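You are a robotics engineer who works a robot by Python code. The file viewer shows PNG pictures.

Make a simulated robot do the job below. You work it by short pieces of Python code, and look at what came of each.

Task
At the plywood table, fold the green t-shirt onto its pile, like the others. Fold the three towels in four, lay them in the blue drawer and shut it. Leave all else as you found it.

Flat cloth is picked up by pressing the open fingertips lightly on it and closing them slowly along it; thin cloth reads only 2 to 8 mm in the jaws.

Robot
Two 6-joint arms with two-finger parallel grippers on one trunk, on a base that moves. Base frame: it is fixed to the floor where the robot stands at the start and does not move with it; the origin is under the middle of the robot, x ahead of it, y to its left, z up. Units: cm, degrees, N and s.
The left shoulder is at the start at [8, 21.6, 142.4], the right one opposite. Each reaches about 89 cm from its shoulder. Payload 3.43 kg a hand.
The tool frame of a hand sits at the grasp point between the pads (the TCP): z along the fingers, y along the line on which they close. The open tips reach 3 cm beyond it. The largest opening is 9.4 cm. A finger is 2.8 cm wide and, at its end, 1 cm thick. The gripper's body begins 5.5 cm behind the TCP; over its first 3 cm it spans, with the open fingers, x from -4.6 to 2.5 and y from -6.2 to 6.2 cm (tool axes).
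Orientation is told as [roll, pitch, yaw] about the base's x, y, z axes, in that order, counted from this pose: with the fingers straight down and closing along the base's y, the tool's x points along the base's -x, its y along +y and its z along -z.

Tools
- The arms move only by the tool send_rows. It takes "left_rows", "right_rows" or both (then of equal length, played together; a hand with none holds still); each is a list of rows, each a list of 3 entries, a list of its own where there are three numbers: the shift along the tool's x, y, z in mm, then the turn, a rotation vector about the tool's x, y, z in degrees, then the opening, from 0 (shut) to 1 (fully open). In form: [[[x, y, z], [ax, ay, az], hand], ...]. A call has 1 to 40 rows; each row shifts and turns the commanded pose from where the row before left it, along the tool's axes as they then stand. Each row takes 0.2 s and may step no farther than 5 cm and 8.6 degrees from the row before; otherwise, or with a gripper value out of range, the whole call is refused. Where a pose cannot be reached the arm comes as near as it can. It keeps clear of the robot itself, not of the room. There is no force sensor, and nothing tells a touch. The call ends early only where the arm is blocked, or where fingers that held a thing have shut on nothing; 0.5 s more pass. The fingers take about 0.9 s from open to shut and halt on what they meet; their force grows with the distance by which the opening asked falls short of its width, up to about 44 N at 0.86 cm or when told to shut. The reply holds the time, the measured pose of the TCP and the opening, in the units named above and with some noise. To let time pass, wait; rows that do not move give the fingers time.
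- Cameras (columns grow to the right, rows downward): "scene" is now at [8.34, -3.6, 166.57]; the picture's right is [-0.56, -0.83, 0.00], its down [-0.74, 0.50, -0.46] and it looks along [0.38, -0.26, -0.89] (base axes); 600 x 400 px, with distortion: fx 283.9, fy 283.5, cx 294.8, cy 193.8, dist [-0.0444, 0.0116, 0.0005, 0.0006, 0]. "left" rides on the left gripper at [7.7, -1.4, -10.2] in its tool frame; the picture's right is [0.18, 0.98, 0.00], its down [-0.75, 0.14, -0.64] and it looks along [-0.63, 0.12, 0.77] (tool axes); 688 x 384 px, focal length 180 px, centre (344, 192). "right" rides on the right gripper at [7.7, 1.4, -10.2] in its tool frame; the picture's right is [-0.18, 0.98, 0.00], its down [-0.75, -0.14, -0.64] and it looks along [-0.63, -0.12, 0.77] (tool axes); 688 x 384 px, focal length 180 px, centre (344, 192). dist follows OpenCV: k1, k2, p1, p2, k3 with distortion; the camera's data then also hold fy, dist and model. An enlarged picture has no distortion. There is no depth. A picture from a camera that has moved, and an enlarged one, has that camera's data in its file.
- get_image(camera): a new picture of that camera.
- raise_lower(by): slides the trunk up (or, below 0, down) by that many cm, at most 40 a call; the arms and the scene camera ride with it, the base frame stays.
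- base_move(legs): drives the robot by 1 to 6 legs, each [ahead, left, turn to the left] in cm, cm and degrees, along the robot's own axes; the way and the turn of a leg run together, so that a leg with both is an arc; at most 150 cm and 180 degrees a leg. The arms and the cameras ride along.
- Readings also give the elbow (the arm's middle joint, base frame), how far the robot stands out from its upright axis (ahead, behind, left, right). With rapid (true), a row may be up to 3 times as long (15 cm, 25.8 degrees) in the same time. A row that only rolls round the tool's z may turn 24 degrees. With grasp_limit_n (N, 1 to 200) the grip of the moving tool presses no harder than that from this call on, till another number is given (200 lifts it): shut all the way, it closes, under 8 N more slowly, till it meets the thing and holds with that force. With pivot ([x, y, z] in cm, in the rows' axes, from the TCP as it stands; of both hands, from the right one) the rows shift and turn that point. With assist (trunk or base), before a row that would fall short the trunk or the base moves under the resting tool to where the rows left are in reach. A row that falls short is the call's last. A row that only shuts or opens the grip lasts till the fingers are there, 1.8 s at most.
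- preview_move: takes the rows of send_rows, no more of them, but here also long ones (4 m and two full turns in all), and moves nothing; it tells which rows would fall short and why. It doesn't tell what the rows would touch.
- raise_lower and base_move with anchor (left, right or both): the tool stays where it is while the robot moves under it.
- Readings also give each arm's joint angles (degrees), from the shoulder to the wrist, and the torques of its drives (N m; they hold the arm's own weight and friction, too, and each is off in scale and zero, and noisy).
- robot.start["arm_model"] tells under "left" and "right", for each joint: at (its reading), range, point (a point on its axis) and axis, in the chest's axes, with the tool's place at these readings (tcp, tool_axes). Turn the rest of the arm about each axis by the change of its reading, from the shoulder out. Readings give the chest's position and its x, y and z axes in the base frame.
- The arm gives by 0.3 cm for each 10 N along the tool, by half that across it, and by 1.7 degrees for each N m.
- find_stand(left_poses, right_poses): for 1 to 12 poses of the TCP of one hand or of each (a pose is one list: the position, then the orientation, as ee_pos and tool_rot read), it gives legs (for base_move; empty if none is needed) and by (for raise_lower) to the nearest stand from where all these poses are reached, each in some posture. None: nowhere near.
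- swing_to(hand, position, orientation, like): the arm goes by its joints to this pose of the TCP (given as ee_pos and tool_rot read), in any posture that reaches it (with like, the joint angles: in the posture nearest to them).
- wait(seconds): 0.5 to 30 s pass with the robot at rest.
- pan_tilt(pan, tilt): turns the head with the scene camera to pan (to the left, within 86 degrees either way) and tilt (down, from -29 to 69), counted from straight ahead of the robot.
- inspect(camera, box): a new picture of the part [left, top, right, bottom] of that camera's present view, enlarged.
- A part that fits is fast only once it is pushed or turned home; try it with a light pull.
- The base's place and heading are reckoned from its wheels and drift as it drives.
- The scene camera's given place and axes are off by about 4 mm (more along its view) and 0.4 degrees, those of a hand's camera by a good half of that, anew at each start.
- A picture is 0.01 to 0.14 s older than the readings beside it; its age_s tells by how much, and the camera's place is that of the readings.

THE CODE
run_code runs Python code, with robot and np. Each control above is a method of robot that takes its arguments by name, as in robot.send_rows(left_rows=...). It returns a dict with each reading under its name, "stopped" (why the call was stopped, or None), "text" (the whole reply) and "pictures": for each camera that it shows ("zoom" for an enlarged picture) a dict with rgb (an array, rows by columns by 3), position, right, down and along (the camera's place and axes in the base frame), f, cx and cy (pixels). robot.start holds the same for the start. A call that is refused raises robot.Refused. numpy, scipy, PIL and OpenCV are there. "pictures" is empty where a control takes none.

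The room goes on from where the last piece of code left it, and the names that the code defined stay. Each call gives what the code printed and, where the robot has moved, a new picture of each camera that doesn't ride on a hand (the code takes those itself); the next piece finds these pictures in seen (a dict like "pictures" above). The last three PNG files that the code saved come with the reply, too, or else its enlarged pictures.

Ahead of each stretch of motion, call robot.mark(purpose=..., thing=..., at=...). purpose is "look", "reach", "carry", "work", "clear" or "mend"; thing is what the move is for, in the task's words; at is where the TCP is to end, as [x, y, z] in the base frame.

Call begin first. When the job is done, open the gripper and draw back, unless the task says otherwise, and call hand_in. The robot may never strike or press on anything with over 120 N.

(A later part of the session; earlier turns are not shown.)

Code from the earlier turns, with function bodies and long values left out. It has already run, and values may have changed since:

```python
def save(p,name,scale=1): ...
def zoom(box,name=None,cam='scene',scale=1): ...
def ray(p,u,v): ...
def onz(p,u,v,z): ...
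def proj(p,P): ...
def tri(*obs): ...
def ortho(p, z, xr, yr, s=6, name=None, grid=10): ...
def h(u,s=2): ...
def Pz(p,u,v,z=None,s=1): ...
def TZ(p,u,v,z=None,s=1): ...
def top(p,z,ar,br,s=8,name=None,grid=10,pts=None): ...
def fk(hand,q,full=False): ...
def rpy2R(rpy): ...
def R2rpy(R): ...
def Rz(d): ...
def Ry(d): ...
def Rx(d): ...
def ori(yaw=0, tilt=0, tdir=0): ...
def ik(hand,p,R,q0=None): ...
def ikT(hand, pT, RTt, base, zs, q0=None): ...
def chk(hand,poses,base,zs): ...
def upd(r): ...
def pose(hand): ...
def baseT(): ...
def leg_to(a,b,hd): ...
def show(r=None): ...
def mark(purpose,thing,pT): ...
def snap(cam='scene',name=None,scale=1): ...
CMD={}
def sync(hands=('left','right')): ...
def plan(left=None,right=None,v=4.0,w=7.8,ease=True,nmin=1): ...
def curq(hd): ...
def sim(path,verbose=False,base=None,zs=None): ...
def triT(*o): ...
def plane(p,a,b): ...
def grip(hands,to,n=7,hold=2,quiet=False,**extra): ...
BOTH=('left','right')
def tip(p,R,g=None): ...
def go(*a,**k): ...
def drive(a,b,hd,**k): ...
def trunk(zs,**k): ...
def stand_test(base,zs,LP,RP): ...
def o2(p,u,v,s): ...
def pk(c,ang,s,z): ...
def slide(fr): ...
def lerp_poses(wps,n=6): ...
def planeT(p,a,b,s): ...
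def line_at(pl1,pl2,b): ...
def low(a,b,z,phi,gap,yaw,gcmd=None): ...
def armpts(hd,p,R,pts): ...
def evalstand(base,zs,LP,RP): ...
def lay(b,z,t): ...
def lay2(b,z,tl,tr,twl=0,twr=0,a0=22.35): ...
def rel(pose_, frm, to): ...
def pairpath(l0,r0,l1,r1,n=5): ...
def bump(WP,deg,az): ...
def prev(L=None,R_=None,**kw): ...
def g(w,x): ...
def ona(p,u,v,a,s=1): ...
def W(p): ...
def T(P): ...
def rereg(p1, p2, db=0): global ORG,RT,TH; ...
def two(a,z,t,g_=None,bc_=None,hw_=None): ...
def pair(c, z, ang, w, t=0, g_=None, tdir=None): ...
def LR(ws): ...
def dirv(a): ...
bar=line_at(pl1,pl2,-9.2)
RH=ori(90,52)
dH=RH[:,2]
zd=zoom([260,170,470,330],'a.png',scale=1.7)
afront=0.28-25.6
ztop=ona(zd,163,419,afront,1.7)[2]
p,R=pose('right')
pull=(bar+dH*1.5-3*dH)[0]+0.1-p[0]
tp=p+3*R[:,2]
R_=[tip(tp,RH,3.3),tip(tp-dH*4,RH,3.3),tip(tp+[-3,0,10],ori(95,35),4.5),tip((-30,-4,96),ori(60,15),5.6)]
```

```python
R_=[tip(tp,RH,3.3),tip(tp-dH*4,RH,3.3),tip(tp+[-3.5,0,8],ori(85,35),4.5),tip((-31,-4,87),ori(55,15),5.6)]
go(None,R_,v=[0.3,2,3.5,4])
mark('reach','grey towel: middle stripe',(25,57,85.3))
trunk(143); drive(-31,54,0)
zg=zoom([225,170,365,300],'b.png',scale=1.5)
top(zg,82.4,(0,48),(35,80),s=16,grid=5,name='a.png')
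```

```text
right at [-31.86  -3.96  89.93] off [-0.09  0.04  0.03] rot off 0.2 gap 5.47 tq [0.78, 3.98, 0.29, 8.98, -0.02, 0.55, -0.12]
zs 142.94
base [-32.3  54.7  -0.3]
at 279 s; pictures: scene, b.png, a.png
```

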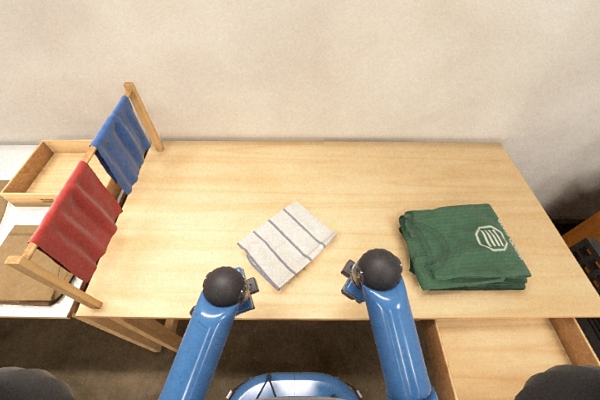

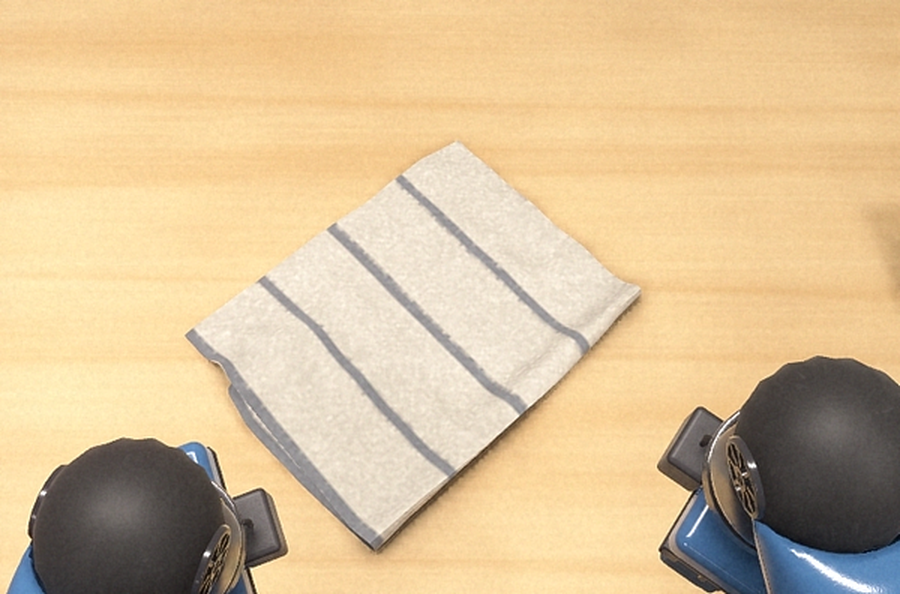

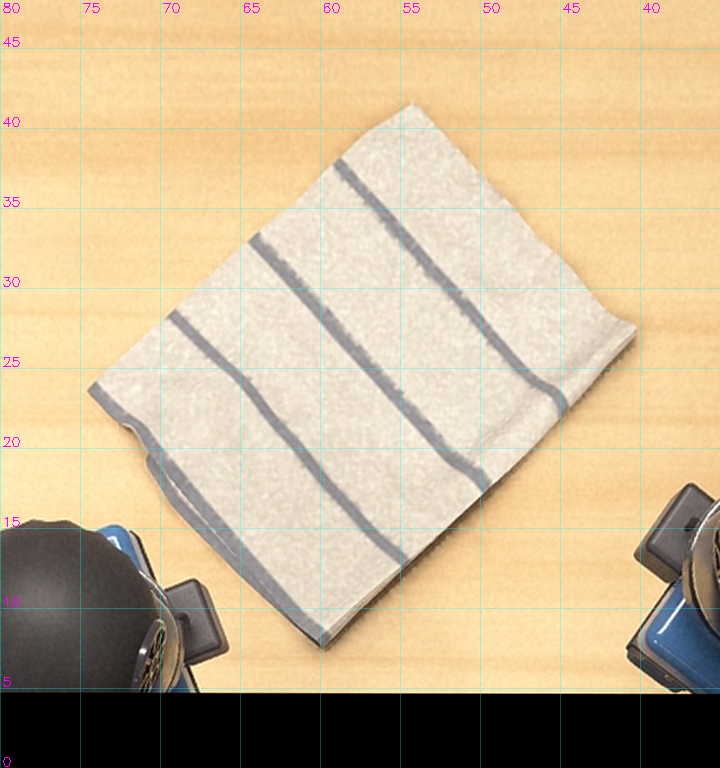

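```python
def midline(P1,P2,e1=2.3,e2=3.0):
    # P1: end for the right hand, P2: end for the left hand
    P1=np.array(P1,float);P2=np.array(P2,float);u=(P2-P1)/np.linalg.norm(P2-P1);q1=P1+u*e1;q2=P2-u*e2
    return (q1+q2)/2,np.degrees(np.arctan2(u[1],u[0])),np.linalg.norm(q2-q1)/2
cM,aM,wM=midline((17.45,50.0),(32.75,64.35)); print(cM,aM,wM)
ws=[pair(cM-[2,0],88,aM+5,wM+1.5,3,5.6,tdir=0),pair(cM,85,aM,wM,0,5.6)]
go(*LR(ws),dry=True,v=[4,2]); print(evalstand(baseT(),143,*LR(ws+[pair(cM,82,aM,wM)])))
go(*LR(ws),v=[4,2])
Lp=snap('left');Rp=snap('right')
a=top(Lp,82.4,(20,46),(52,78),s=20,grid=2,pts=[cM+dirv(aM)*wM]);b=top(Rp,82.6,(4,30),(38,64),s=20,grid=2,pts=[cM-dirv(aM)*wM])
save(np.hstack([a,b]),'a.png')
```

```text
[24.84471402 56.93556511] 43.164843984328336 7.838237459173014
left rows 12 worst 0.00 qmin [ -21.  -18.   42.   -5. -102. -123.] qmax [-12.  39. 132.   0. -81. -50.] max dq 10.0 elbow zmin 107 amax 1
right rows 12 worst 0.00 qmin [ -23.  -13.   75.   -5. -108.  -40.] qmax [-17.  19. 135.   0. -94. -20.] max dq 6.0 elbow zmin 107 amax -10
arm-arm axis distance min 13.4
preview: every row is in reach
(np.float64(0.0), np.float64(4.4), [array([ -13.,   30.,   62.,   -1.,  -90., -119.,  -23.,   12.,   90.,
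         -1.,  -99.,  -25.]), array([ -14.,   39.,   42.,    0.,  -81., -123.,  -23.,   19.,   75.,
          0.,  -94.,  -20.]), array([ -14.,   43.,   28.,    0.,  -71., -123.,  -23.,   20.,   69.,
          0.,  -88.,  -20.])])
left at [30.47 62.11 88.11] off [-0.09 -0.19  0.11] rot off 0.2 gap 5.6 tq [0.86, 20.93, 0.61, 6.44, -0.04, -0.03, 0.13]
right at [19.11 51.35 88.14] off [-0.02 -0.22  0.14] rot off 0.4 gap 5.47 tq [0.46, 15.53, 0.29, 8.78, -0.01, -0.04, -0.09]
at 282 s; pictures: scene, a.png
```

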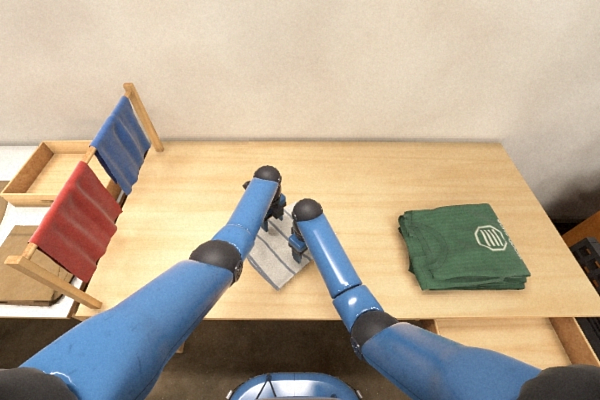

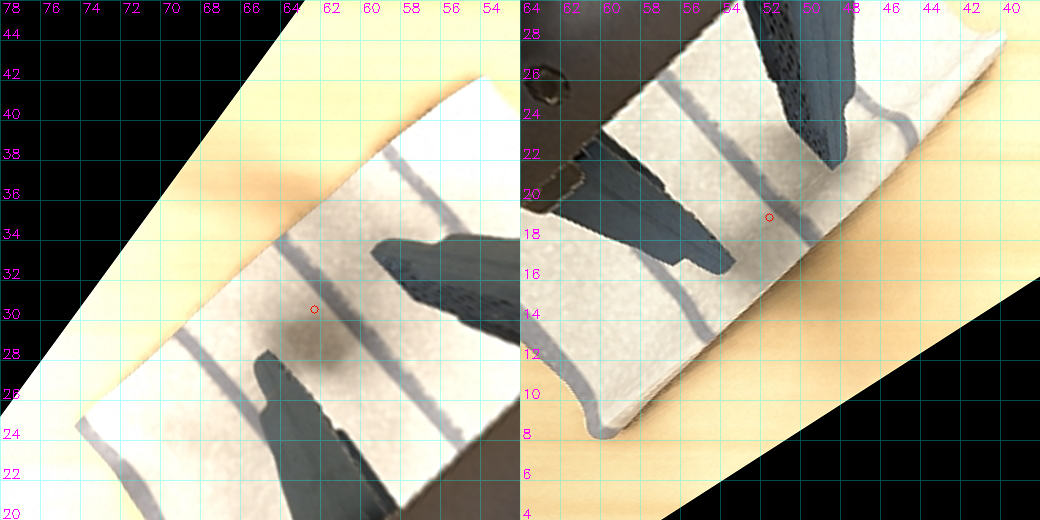

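```python
cM=cM+[0.8,-0.1]
go(*LR([pair(cM,81.9,aM,wM,0,5.6)]),v=1.2)
mark('work','grey towel: second fold',(22,56,102))
grip(BOTH,0,n=10,hold=1)
zg=zoom([225,170,365,300],'b.png',scale=1.5)
Lp=snap('left');Rp=snap('right');save(np.hstack([Lp['rgb'],Rp['rgb']]),'a.png')
```

```text
Traceback (most recent call last):
  File "code100", line 3, in <module>
    go(*LR([pair(cM,81.9,aM,wM,0,5.6)]),v=1.2)
    ~~^^^^^^^^^^^^^^^^^^^^^^^^^^^^^^^^^^^^^^^^
  File "code19", line 7, in go
    with contextlib.redirect_stdout(buf): r=_go2(*a,**k)
                                            ~~~~^^^^^^^^
  File "code17", line 13, in go
    if 'every row is in reach' not in t and not force: raise RuntimeError('preview: '+t)
                                                       ^^^^^^^^^^^^^^^^^^^^^^^^^^^^^^^^^
RuntimeError: preview: left hand would fall short: row 4 (row 4: the arm is stretched; short by 0.4 cm and 0.0 degrees; the last pose is in reach with the trunk moved by -15.0 cm; with assist the robot looks for a place from which the rows are in reach)
at 282 s; pictures: scene
```

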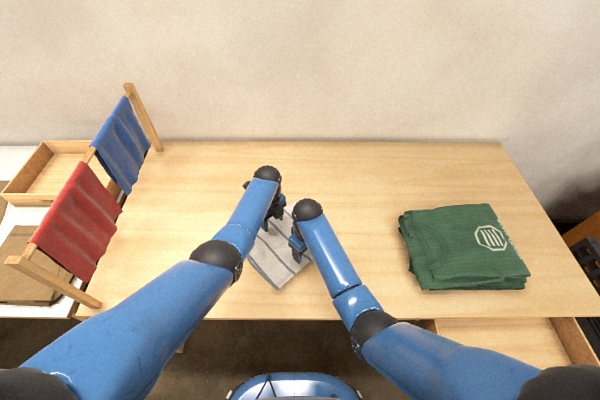

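```python
go(*LR([pair(cM,85.6,aM,wM,0,5.6)]),v=1.2,quiet=True)
trunk(140.3)
go(*LR([pair(cM,81.9,aM,wM,0,5.6)]),v=1.0)
mark('work','grey towel: second fold',(22,56,102))
grip(BOTH,0,n=10,hold=1)
zg=zoom([225,170,365,300],'b.png',scale=1.5)
Lp=snap('left');Rp=snap('right');save(np.hstack([Lp['rgb'],Rp['rgb']]),'a.png')
```

```text
zs 140.34
left at [31.38 62.11 85.21] off [ 0.02 -0.09  0.31] rot off 0.4 gap 5.6 tq [1.6, 18.49, 0.58, 4.06, -0.16, -0.03, 0.07]
right at [19.94 51.44 85.22] off [ 0.01 -0.04  0.32] rot off 0.4 gap 5.47 tq [-0.97, 14.1, 0.25, 6.77, 0.2, -0.02, -0.01]
{'left': (0.38, array([ 0.12, -0.04,  0.33])), 'right': (0.95, array([0.08, 0.04, 0.32]))} t 288.4
at 288 s; pictures: scene, b.png, a.png
```

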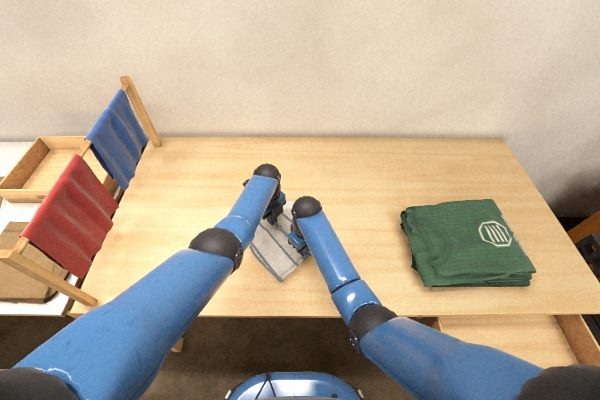

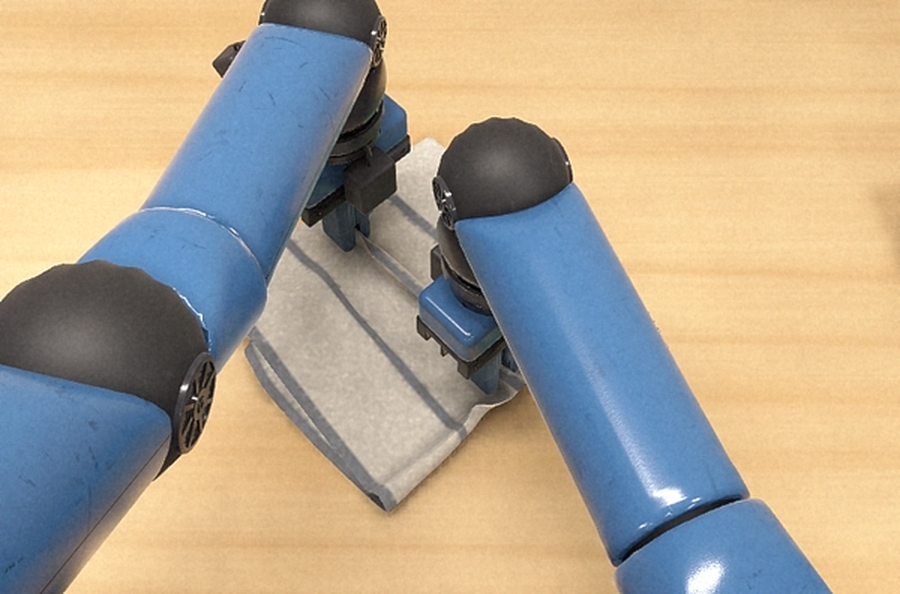

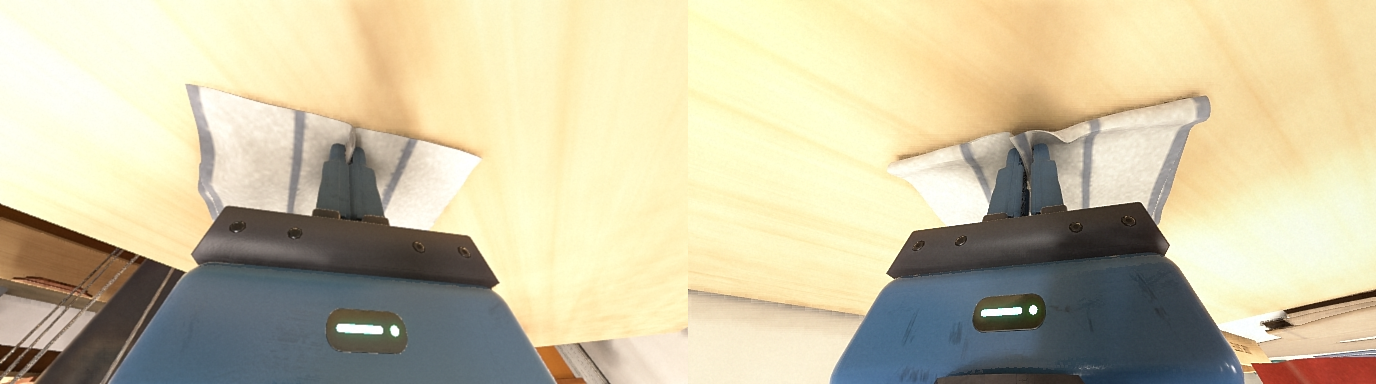

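```python
ws=[pair(cM-[0.5,0],88,aM+2,wM,2,tdir=0),pair((22,56),96,65,wM,12,tdir=0),pair((17,54.7),99,90,wM,20)]
go(*LR(ws),dry=True,v=3)
go(*LR(ws),v=3)
zl=zoom([200,30,420,200],'a.png',cam='left',scale=1.3);zr=zoom([270,30,490,200],'b.png',cam='right',scale=1.3)
zg=zoom([245,190,345,275],'c.png',scale=1.5)
```

```text
left rows 10 worst 0.00 qmin [ -22.    8.   32.   -8. -108. -123.] qmax [-14.  44. 119.   0. -76. -72.] max dq 12.0 elbow zmin 105 amax 2
right rows 10 worst 0.00 qmin [ -23.    8.   71.   -8. -110.  -71.] qmax [-23.  21. 119.   0. -92. -21.] max dq 8.0 elbow zmin 105 amax -10
arm-arm axis distance min 13.4
preview: every row is in reach
left at [ 15.92  62.57 101.72] off [-0.05  0.03 -0.1 ] rot off 0.2 gap 0.35 tq [1.53, 12.32, 0.55, 5.86, -0.14, 0.29, 0.14]
right at [ 15.95  46.81 101.87] off [-0.03 -0.06  0.05] rot off 0.4 gap 0.9 tq [-0.13, 11.91, 0.24, 8.26, -0.17, 0.44, 0.02]
at 292 s; pictures: scene, a.png, b.png, c.png
```

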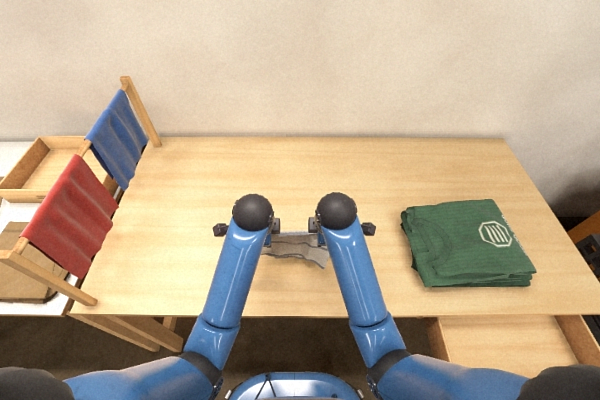

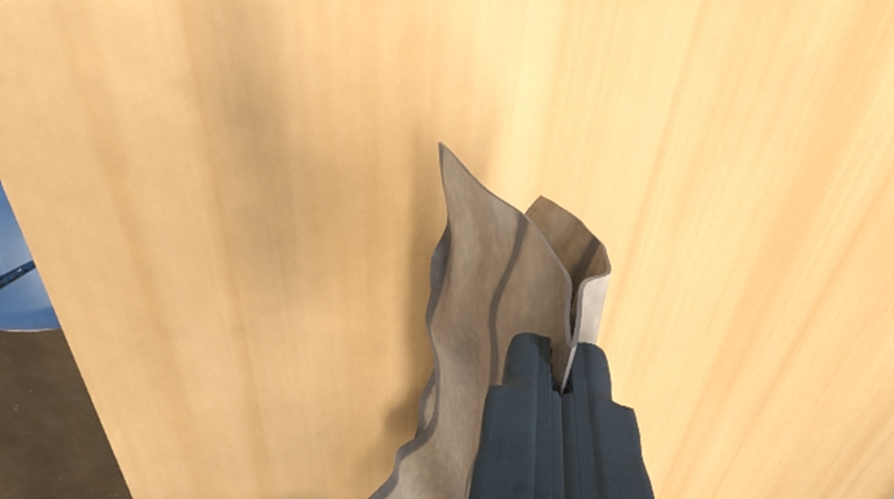

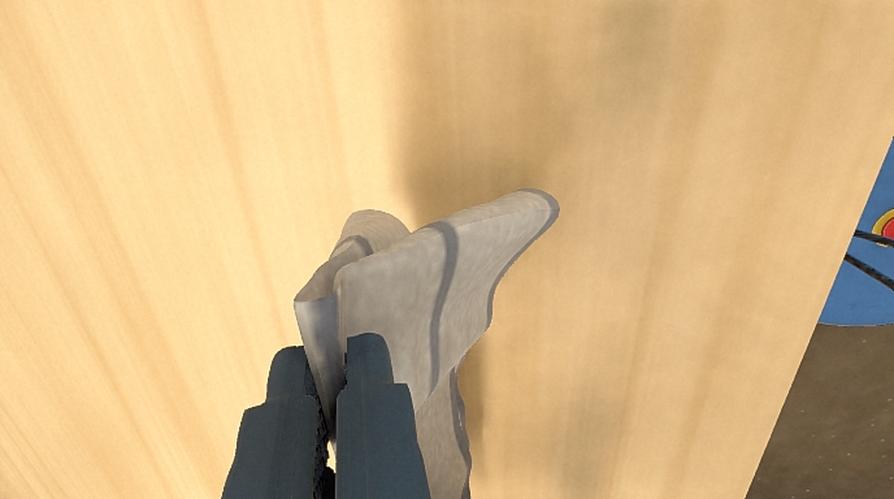

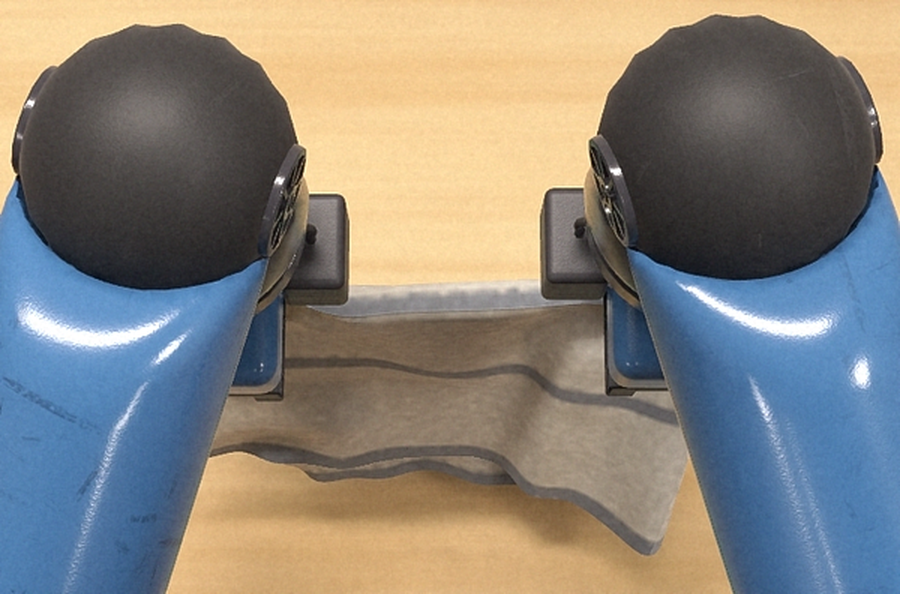

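```python
mark('carry','grey towel into the blue drawer',(-18,-9,74))
def drive2(stands):
    c=baseT(); legs=[]
    for a,b,hd in stands:
        d=(Rz(-c[2])@np.array([a-c[0],b-c[1],0]))[:2]; t=np.radians(hd-c[2])
        if abs(t)>1e-3:
            V=np.array([[np.sin(t),-(1-np.cos(t))],[1-np.cos(t),np.sin(t)]])/t; d=np.linalg.solve(V,d)
        legs.append([round(float(d[0]),2),round(float(d[1]),2),round(float(hd-c[2]),2)]); c=np.array([a,b,hd])
    r=upd(robot.base_move(legs=legs)); sync()
    if r['stopped']: print('STOPPED',r['stopped'],r['text'][:400])
    print('base',baseT().round(1))
drive2([(-55,30,0),(-61,-9,0)])
zd=zoom([190,150,410,330],'a.png',scale=1.7)
Lp=snap('left');Rp=snap('right');save(np.hstack([Lp['rgb'],Rp['rgb']]),'b.png')
top(zd,79,(-40,10),(-42,24),s=12,grid=5,name='c.png')
```

```text
base [-59.4  -7.1   0.4]
at 298 s; pictures: scene, a.png, b.png, c.png
```

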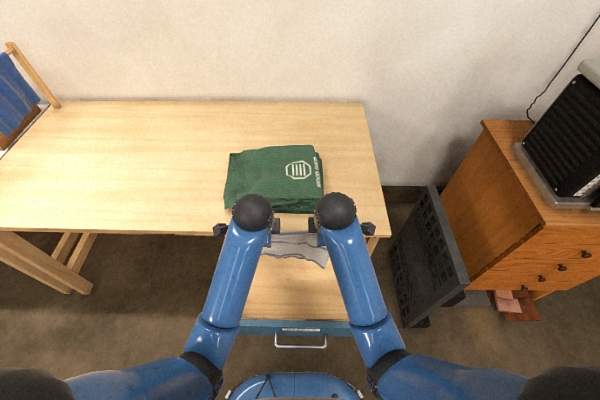

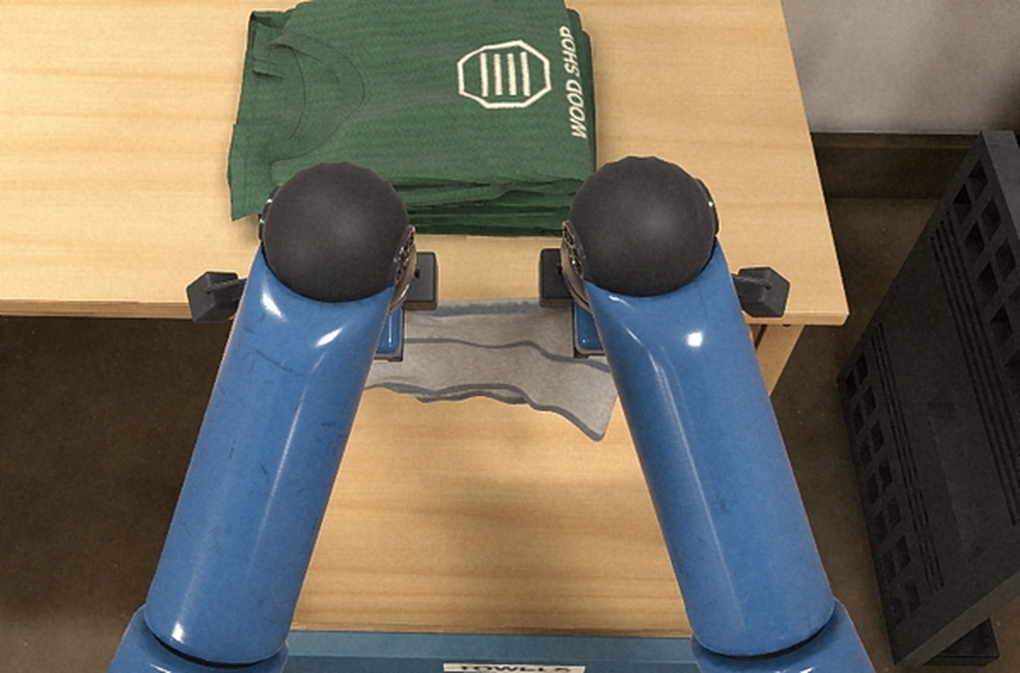

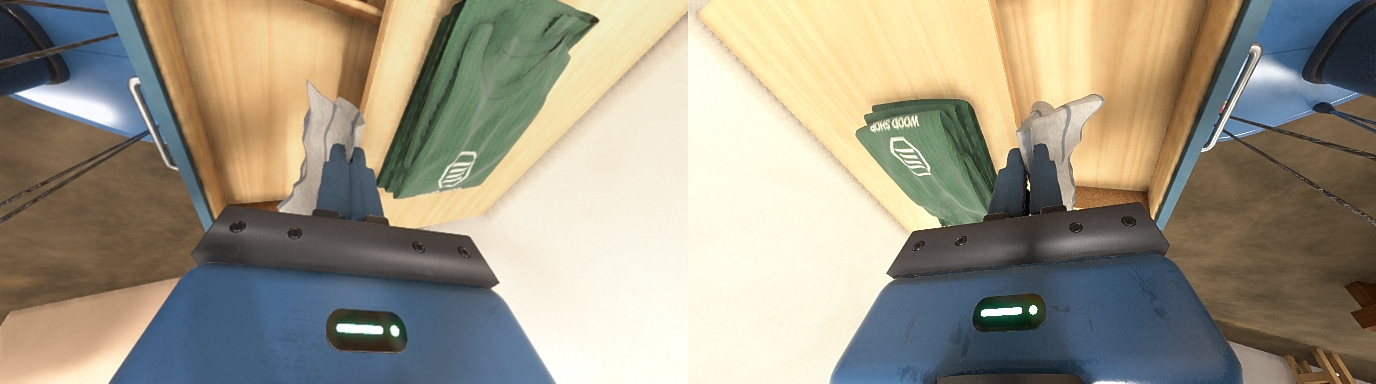

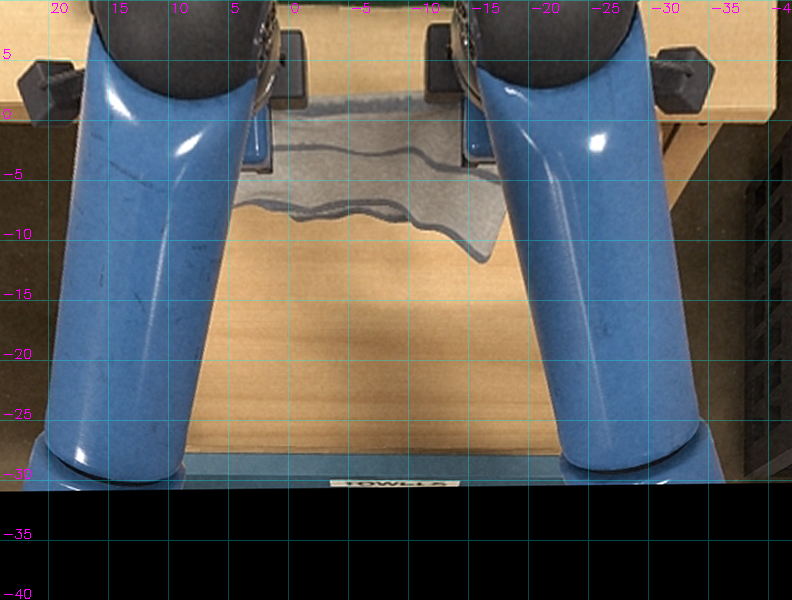

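```python
print('table edge',TZ(Lp,375,80,82),TZ(Rp,1000-688,45,82),'front inner top',TZ(Lp,160,80,79.3),TZ(Rp,1215-688,80,79.3))
bD=-9.0
ws=[pair((-7,bD+0.6),91,90,wM,15),pair((-4.8,bD),83,90,wM,8),pair((-5.5,bD),80,90,wM,6),pair((-11,bD),78,90,wM,6),pair((-16,bD),74.2,90,wM,6),pair((-19,bD),71.2,90,wM,6)]
go(*LR(ws),dry=True,v=[3.2,3,2,2,2,2])
go(*LR(ws),v=[3.2,3,2,2,2,2])
zl=zoom([270,70,520,240],'a.png',cam='left',scale=1.3);zr=zoom([170,70,420,240],'b.png',cam='right',scale=1.3)
zg=zoom([245,235,345,320],'c.png',scale=1.5)
```

```text
table edge [ 0.6  5.1 82. ] [ -0.2 -22.7  82. ] front inner top [-27.1   0.8  79.3] [-26.9 -14.7  79.3]
left rows 17 worst 0.00 qmin [ -28.   -0.   72.   -8. -108.  -71.] qmax [-20.  18. 119.  -2. -74. -62.] max dq 8.0 elbow zmin 104 amax -38
right rows 17 worst 0.00 qmin [ -22.   -4.   76.   -8. -108.  -75.] qmax [-15.  15. 119.  -2. -74. -68.] max dq 8.0 elbow zmin 104 amax -39
arm-arm axis distance min 15.6
preview: every row is in reach
left at [-19.38  -1.11  74.16] off [-0.07  0.05 -0.02] rot off 0.3 gap 0.35 tq [0.94, 10.05, 0.61, 6.03, 0.01, 0.13, 0.17]
right at [-19.33 -16.77  74.15] off [-0.01  0.07 -0.03] rot off 0.3 gap 0.93 tq [0.3, 7.87, 0.26, 9.25, -0.03, 0.03, -0.1]
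at 302 s; pictures: scene, a.png, b.png, c.png
```

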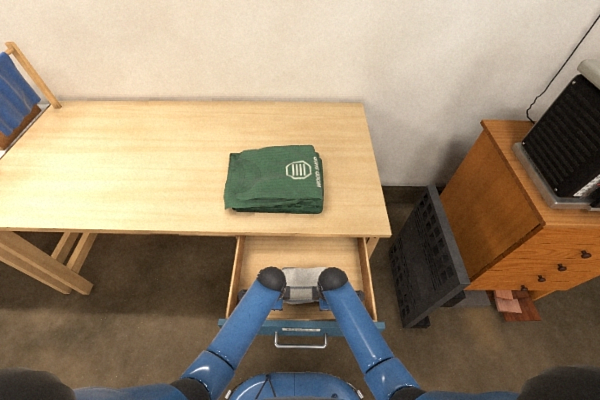

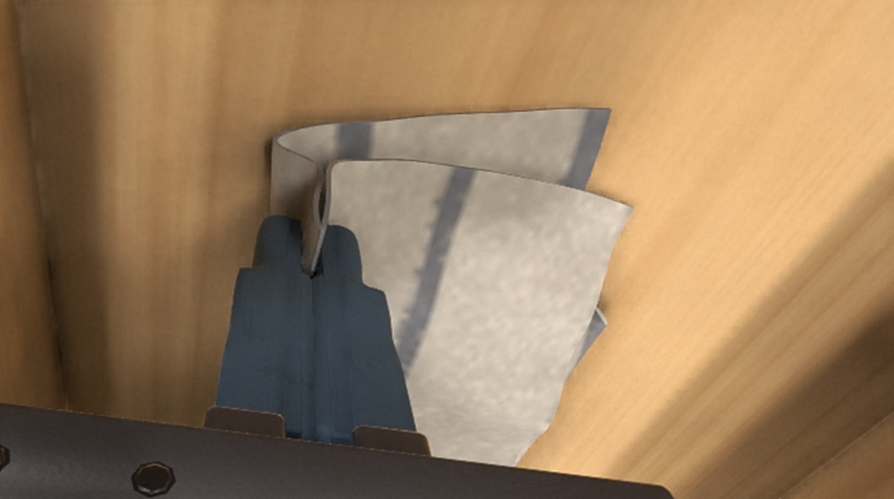

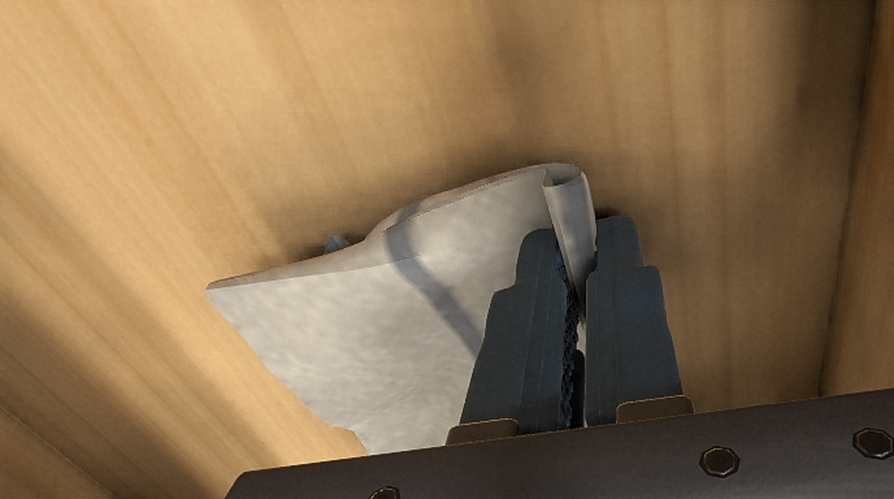

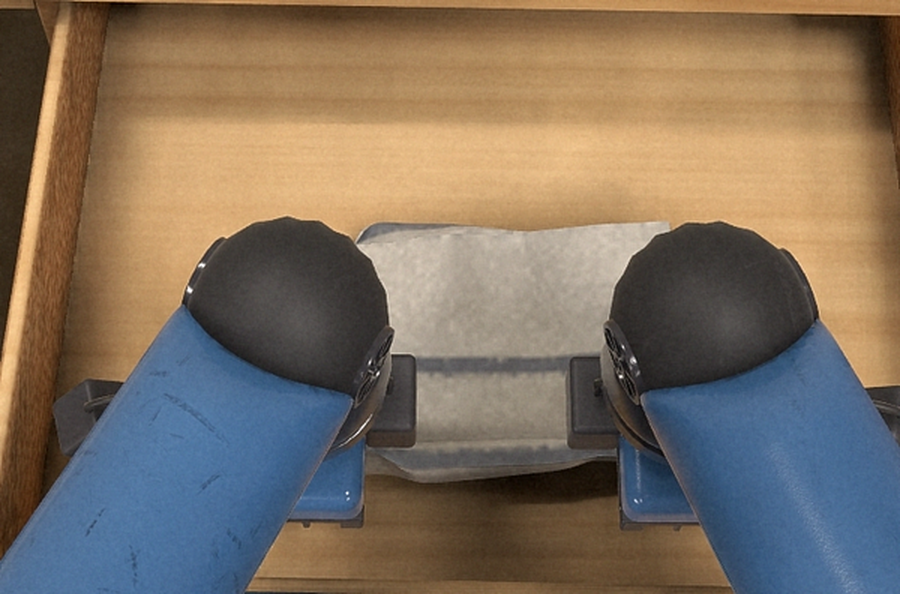

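```python
mark('clear','grey towel in the drawer',(-19,-9,92))
ws=[pair((-19.3,bD),71.8,90,wM,4,4.2),pair((-20,bD),77,90,wM+0.5,4,4.2),pair((-19,bD),86,90,wM+6,10,4.2)]
go(*LR(ws),v=[0.25,2.5,3.5])
zl=zoom([250,60,450,200],'a.png',cam='left',scale=1.3);zr=zoom([240,60,440,200],'b.png',cam='right',scale=1.3)
zg=zoom([255,245,345,315],'c.png',scale=1.7)
```

```text
left at [-19.56   4.83  88.94] off [-0.04 -0.01 -0.01] rot off 0.3 gap 4.17 tq [0.54, 7.94, 0.66, 6.5, -0.14, 0.19, 0.18]
right at [-19.61 -22.78  88.94] off [-0.09  0.06 -0.01] rot off 0.4 gap 4.22 tq [0.09, 5.63, 0.2, 9.51, -0.07, 0.32, -0.04]
at 305 s; pictures: scene, a.png, b.png, c.png
```

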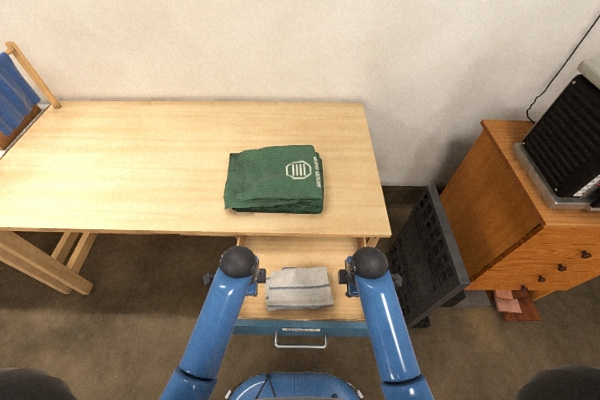

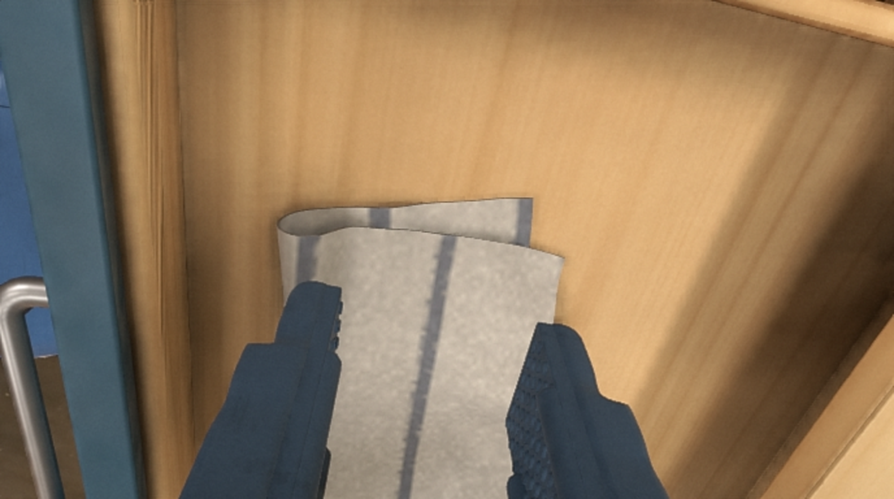

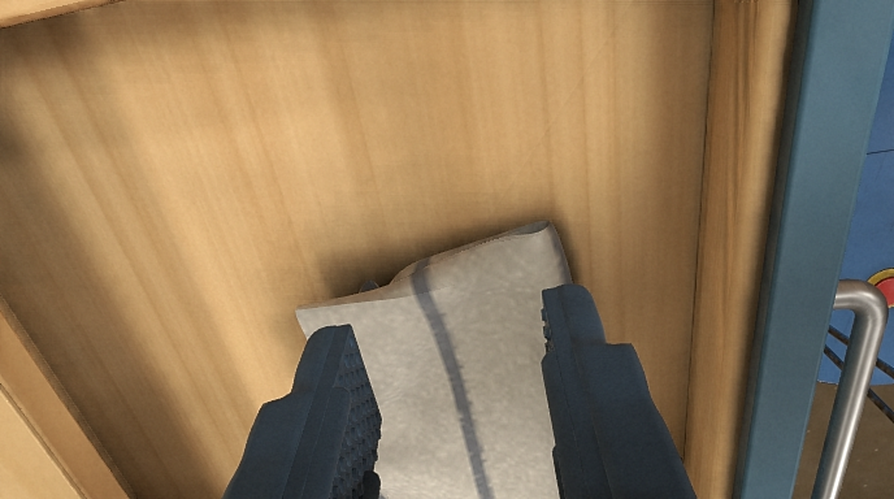

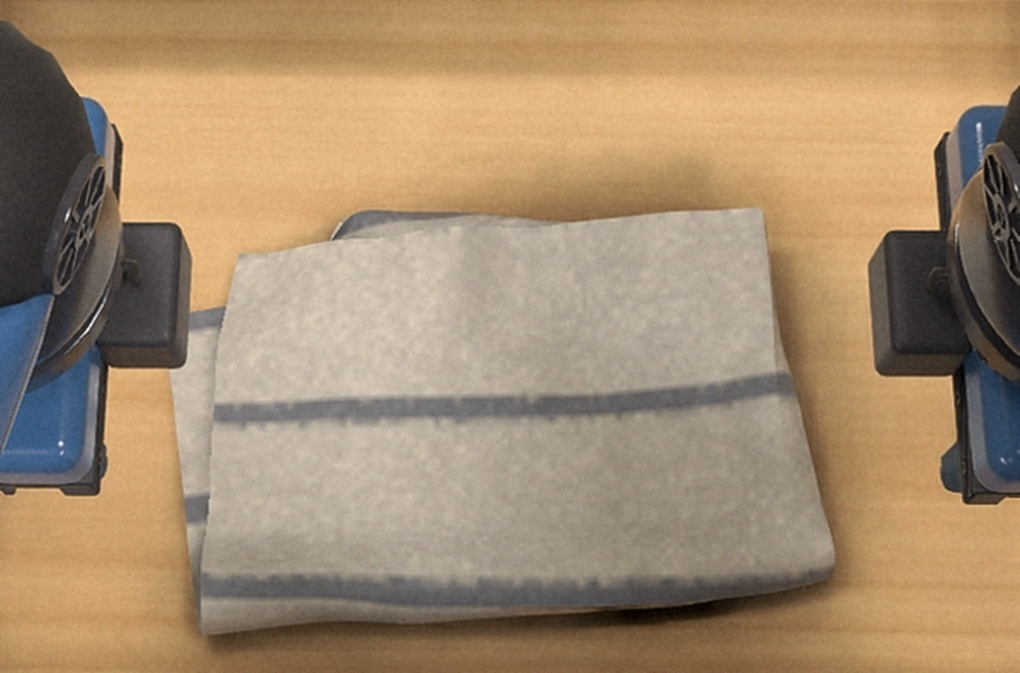

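```python
print('top L corner',triT(o2(zg,239,254,1.7),o2(zl,564,258,1.3)))
print('top R corner',triT(o2(zg,762,208,1.7),o2(zr,295,309,1.3)))
print('fold R',triT(o2(zg,833,560,1.7),o2(zr,549,222,1.3)))
print('fold L',triT(o2(zg,201,632,1.7),o2(zl,279,228,1.3)))
print('stripe R',triT(o2(zg,790,381,1.7),o2(zr,420,272,1.3)),'stripe L',triT(o2(zg,214,412,1.7),o2(zl,449,237,1.3)))
print('bottom L corner',TZ(zl,532,198,69.3,1.3),'blue tip',TZ(zr,368,281,69.5,1.3))
top(zg,70.2,(-26,0),(-24,8),s=30,grid=2,name='a.png')
zoom([262,125,345,165],'b.png',cam='right',scale=1.5)
zoom([300,105,400,160],'c.png',cam='left',scale=1.5)
```

```text
top L corner (array([-8.85,  1.51, 69.64]), [0.26, 0.26])
top R corner (array([ -7.7 , -18.  ,  71.75]), [0.3, 0.3])
fold R (array([-19.85, -19.9 ,  69.38]), [0.08, 0.08])
fold L (array([-22.54,   1.73,  70.25]), [0.31, 0.31])
stripe R (array([-13.82, -18.69,  70.47]), [0.18, 0.18]) stripe L (array([-14.85,   1.96,  69.75]), [0.26, 0.26])
bottom L corner [-10.9   4.   69.3] blue tip [-10.5 -18.1  69.5]
at 305 s; pictures: a.png, b.png, c.png
```

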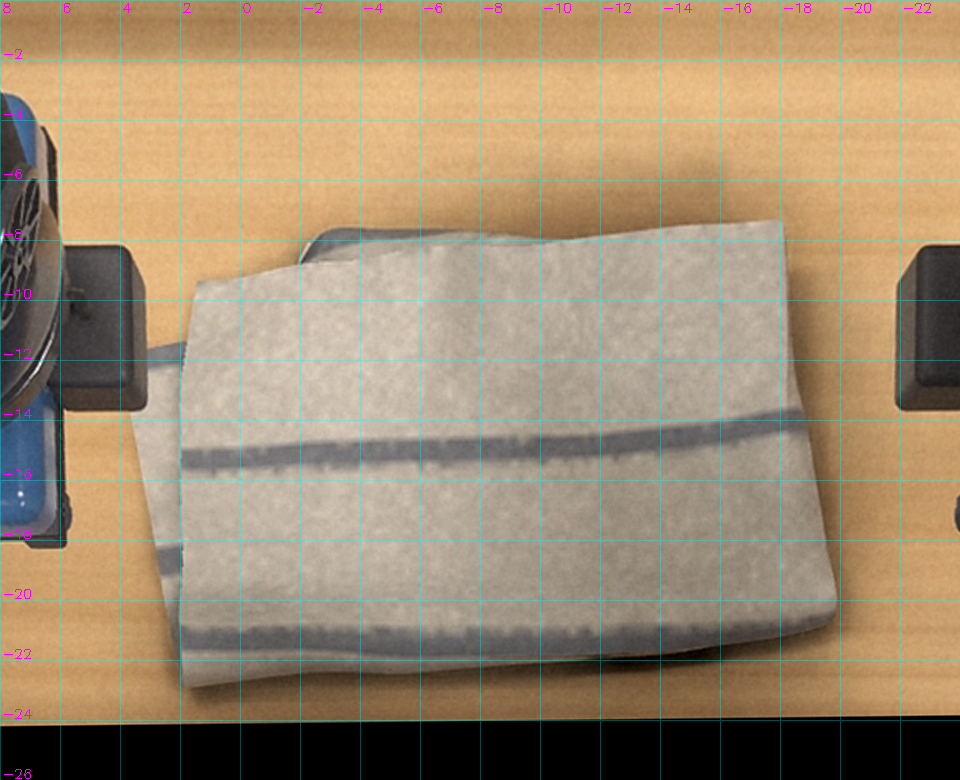

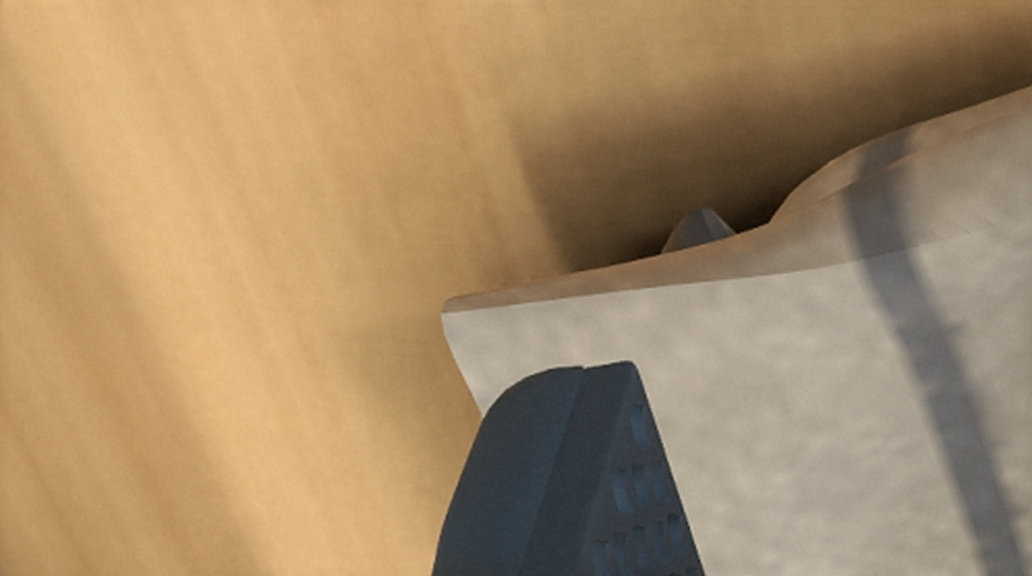

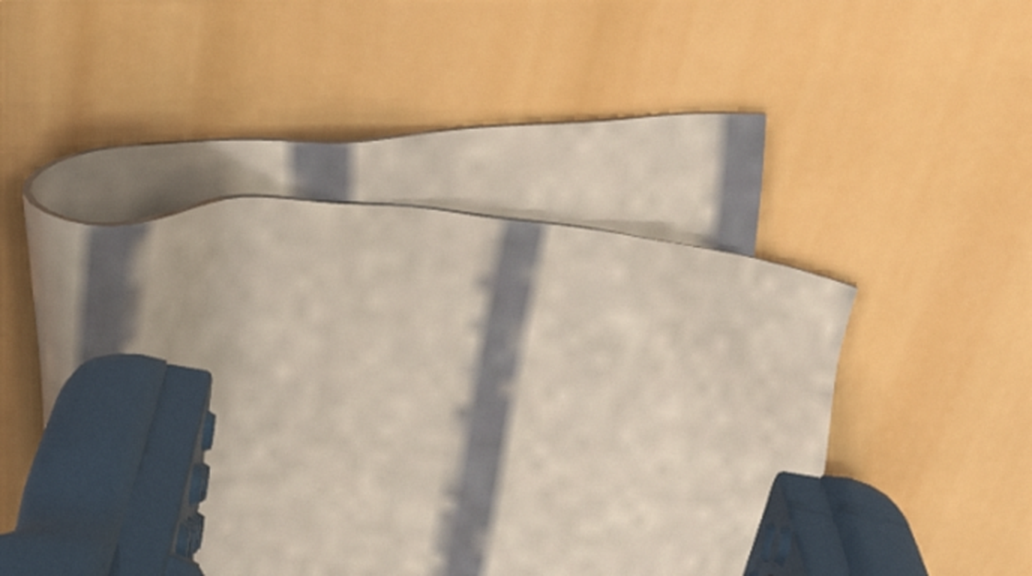

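```python
import os,glob
fs=sorted(glob.glob('**/*.png',recursive=True),key=os.path.getmtime)
print(len(fs)); print(fs[-110:])
```

```text
271
['pics/380_left.png', 'pics/120_scene.png', 'pics/152_scene.png', 'pics/373_zoom.png', 'pics/281_right.png', 'pics/128_left.png', 'pics/290_scene.png', 'pics/234_scene.png', 'pics/118_left.png', 'pics/315_zoom.png', 'pics/070_scene.png', 'pics/010_left.png', 'pics/052_left.png', 'pics/112_left.png', 'pics/348_zoom.png', 'pics/450_zoom.png', 'pics/318_scene.png', 'pics/045_scene.png', 'pics/317_right.png', 'pics/030_scene.png', 'pics/144_scene.png', 'pics/357_scene.png', 'pics/363_left.png', 'pics/464_zoom.png', 'pics/099_scene.png', 'pics/033_left.png', 'pics/114_scene.png', 'pics/374_scene.png', 'pics/081_scene.png', 'pics/453_scene.png', 'pics/439_left.png', 'pics/154_zoom.png', 'pics/330_right.png', 'pics/131_zoom.png', 'pics/241_scene.png', 'pics/445_zoom.png', 'pics/179_scene.png', 'pics/180_scene.png', 'pics/319_zoom.png', 'pics/274_scene.png', 'pics/018_scene.png', 'pics/129_scene.png', 'pics/397_zoom.png', 'pics/136_left.png', 'pics/412_zoom.png', 'pics/295_left.png', 'pics/153_zoom.png', 'pics/396_zoom.png', 'pics/356_zoom.png', 'pics/329_left.png', 'pics/427_left.png', 'pics/422_zoom.png', 'pics/468_zoom.png', 'pics/459_zoom.png', 'pics/355_right.png', 'pics/073_scene.png', 'pics/447_zoom.png', 'pics/127_scene.png', 'pics/391_scene.png', 'pics/138_scene.png', 'pics/301_left.png', 'pics/089_left.png', 'pics/158_left.png', 'pics/022_scene.png', 'pics/302_right.png', 'pics/413_scene.png', 'pics/181_right.png', 'pics/310_zoom.png', 'pics/267_right.png', 'pics/381_right.png', 'pics/428_right.png', 'pics/189_left.png', 'pics/013_zoom.png', 'pics/159_right.png', 'pics/195_zoom.png', 'pics/268_scene.png', 'pics/283_scene.png',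 'pics/224_scene.png', 'pics/132_zoom.png', 'pics/196_scene.png', 'pics/203_scene.png', 'pics/372_zoom.png', 'pics/407_scene.png', 'pics/343_scene.png', 'pics/002_zoom.png', 'pics/324_zoom.png', 'pics/406_zoom.png', 'pics/003_left.png', 'pics/162_scene.png', 'pics/202_zoom.png', 'pics/019_zoom.png', 'pics/213_zoom.png', 'pics/386_zoom.png', 'pics/398_scene.png', 'pics/035_scene.png', 'pics/231_zoom.png', 'pics/025_right.png', 'pics/463_zoom.png', 'pics/294_zoom.png', 'pics/069_right.png', 'pics/331_zoom.png', 'pics/389_scene.png', 'left.png', 'right.png', 'z1.png', 'z2.png', 'z3.png', 'a.png', 'b.png', 'c.png']
at 305 s; pictures: none, as the robot has not moved
```

```python
import glob
print(len(glob.glob('pics/*')), sorted(glob.glob('pics/*'))[-70:])
show()
```

```text
526 ['pics/398_scene.json', 'pics/398_scene.png', 'pics/400_scene.json', 'pics/400_scene.png', 'pics/406_zoom.json', 'pics/406_zoom.png', 'pics/407_scene.json', 'pics/407_scene.png', 'pics/412_zoom.json', 'pics/412_zoom.png', 'pics/413_scene.json', 'pics/413_scene.png', 'pics/417_scene.json', 'pics/417_scene.png', 'pics/422_zoom.json', 'pics/422_zoom.png', 'pics/423_scene.json', 'pics/423_scene.png', 'pics/427_left.json', 'pics/427_left.png', 'pics/428_right.json', 'pics/428_right.png', 'pics/429_scene.json', 'pics/429_scene.png', 'pics/431_scene.json', 'pics/431_scene.png', 'pics/438_zoom.json', 'pics/438_zoom.png', 'pics/439_left.json', 'pics/439_left.png', 'pics/440_right.json', 'pics/440_right.png', 'pics/441_scene.json', 'pics/441_scene.png', 'pics/445_zoom.json', 'pics/445_zoom.png', 'pics/446_zoom.json', 'pics/446_zoom.png', 'pics/447_zoom.json', 'pics/447_zoom.png', 'pics/448_scene.json', 'pics/448_scene.png', 'pics/450_zoom.json', 'pics/450_zoom.png', 'pics/451_left.json', 'pics/451_left.png',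 'pics/452_right.json', 'pics/452_right.png', 'pics/453_scene.json', 'pics/453_scene.png', 'pics/457_zoom.json', 'pics/457_zoom.png', 'pics/458_zoom.json', 'pics/458_zoom.png', 'pics/459_zoom.json', 'pics/459_zoom.png', 'pics/460_scene.json', 'pics/460_scene.png', 'pics/463_zoom.json', 'pics/463_zoom.png', 'pics/464_zoom.json', 'pics/464_zoom.png', 'pics/465_zoom.json', 'pics/465_zoom.png', 'pics/466_scene.json', 'pics/466_scene.png', 'pics/467_zoom.json', 'pics/467_zoom.png', 'pics/468_zoom.json', 'pics/468_zoom.png']
left [-19.56   4.83  88.94] rpy [  9.9  -0.3 -90.1] gap 4.17 q [-18.6, -8.0, 0.0, 114.1, -2.8, -96.5, -72.6] tq [0.54, 7.94, 0.66, 6.5, -0.14, 0.19, 0.18]
right [-19.61 -22.78  88.94] rpy [-9.7 -0.1 90.3] gap 4.22 q [-11.5, -10.0, 0.0, 116.0, -1.9, -96.4, -78.6] tq [0.09, 5.63, 0.2, 9.51, -0.07, 0.32, -0.04]
t 304.6 base [-59.4  -7.1   0.4] zs 140.34 out [44.0, 40.0, 35.0, 38.0] head [0.1, 52.1]
at 305 s; pictures: none, as the robot has not moved
```

```python
ps=snap('scene','s.png',2)
pl=snap('left','l.png',2)
pr=snap('right','r.png',2)
```

```text
at 305 s; pictures: s.png, l.png, r.png
```

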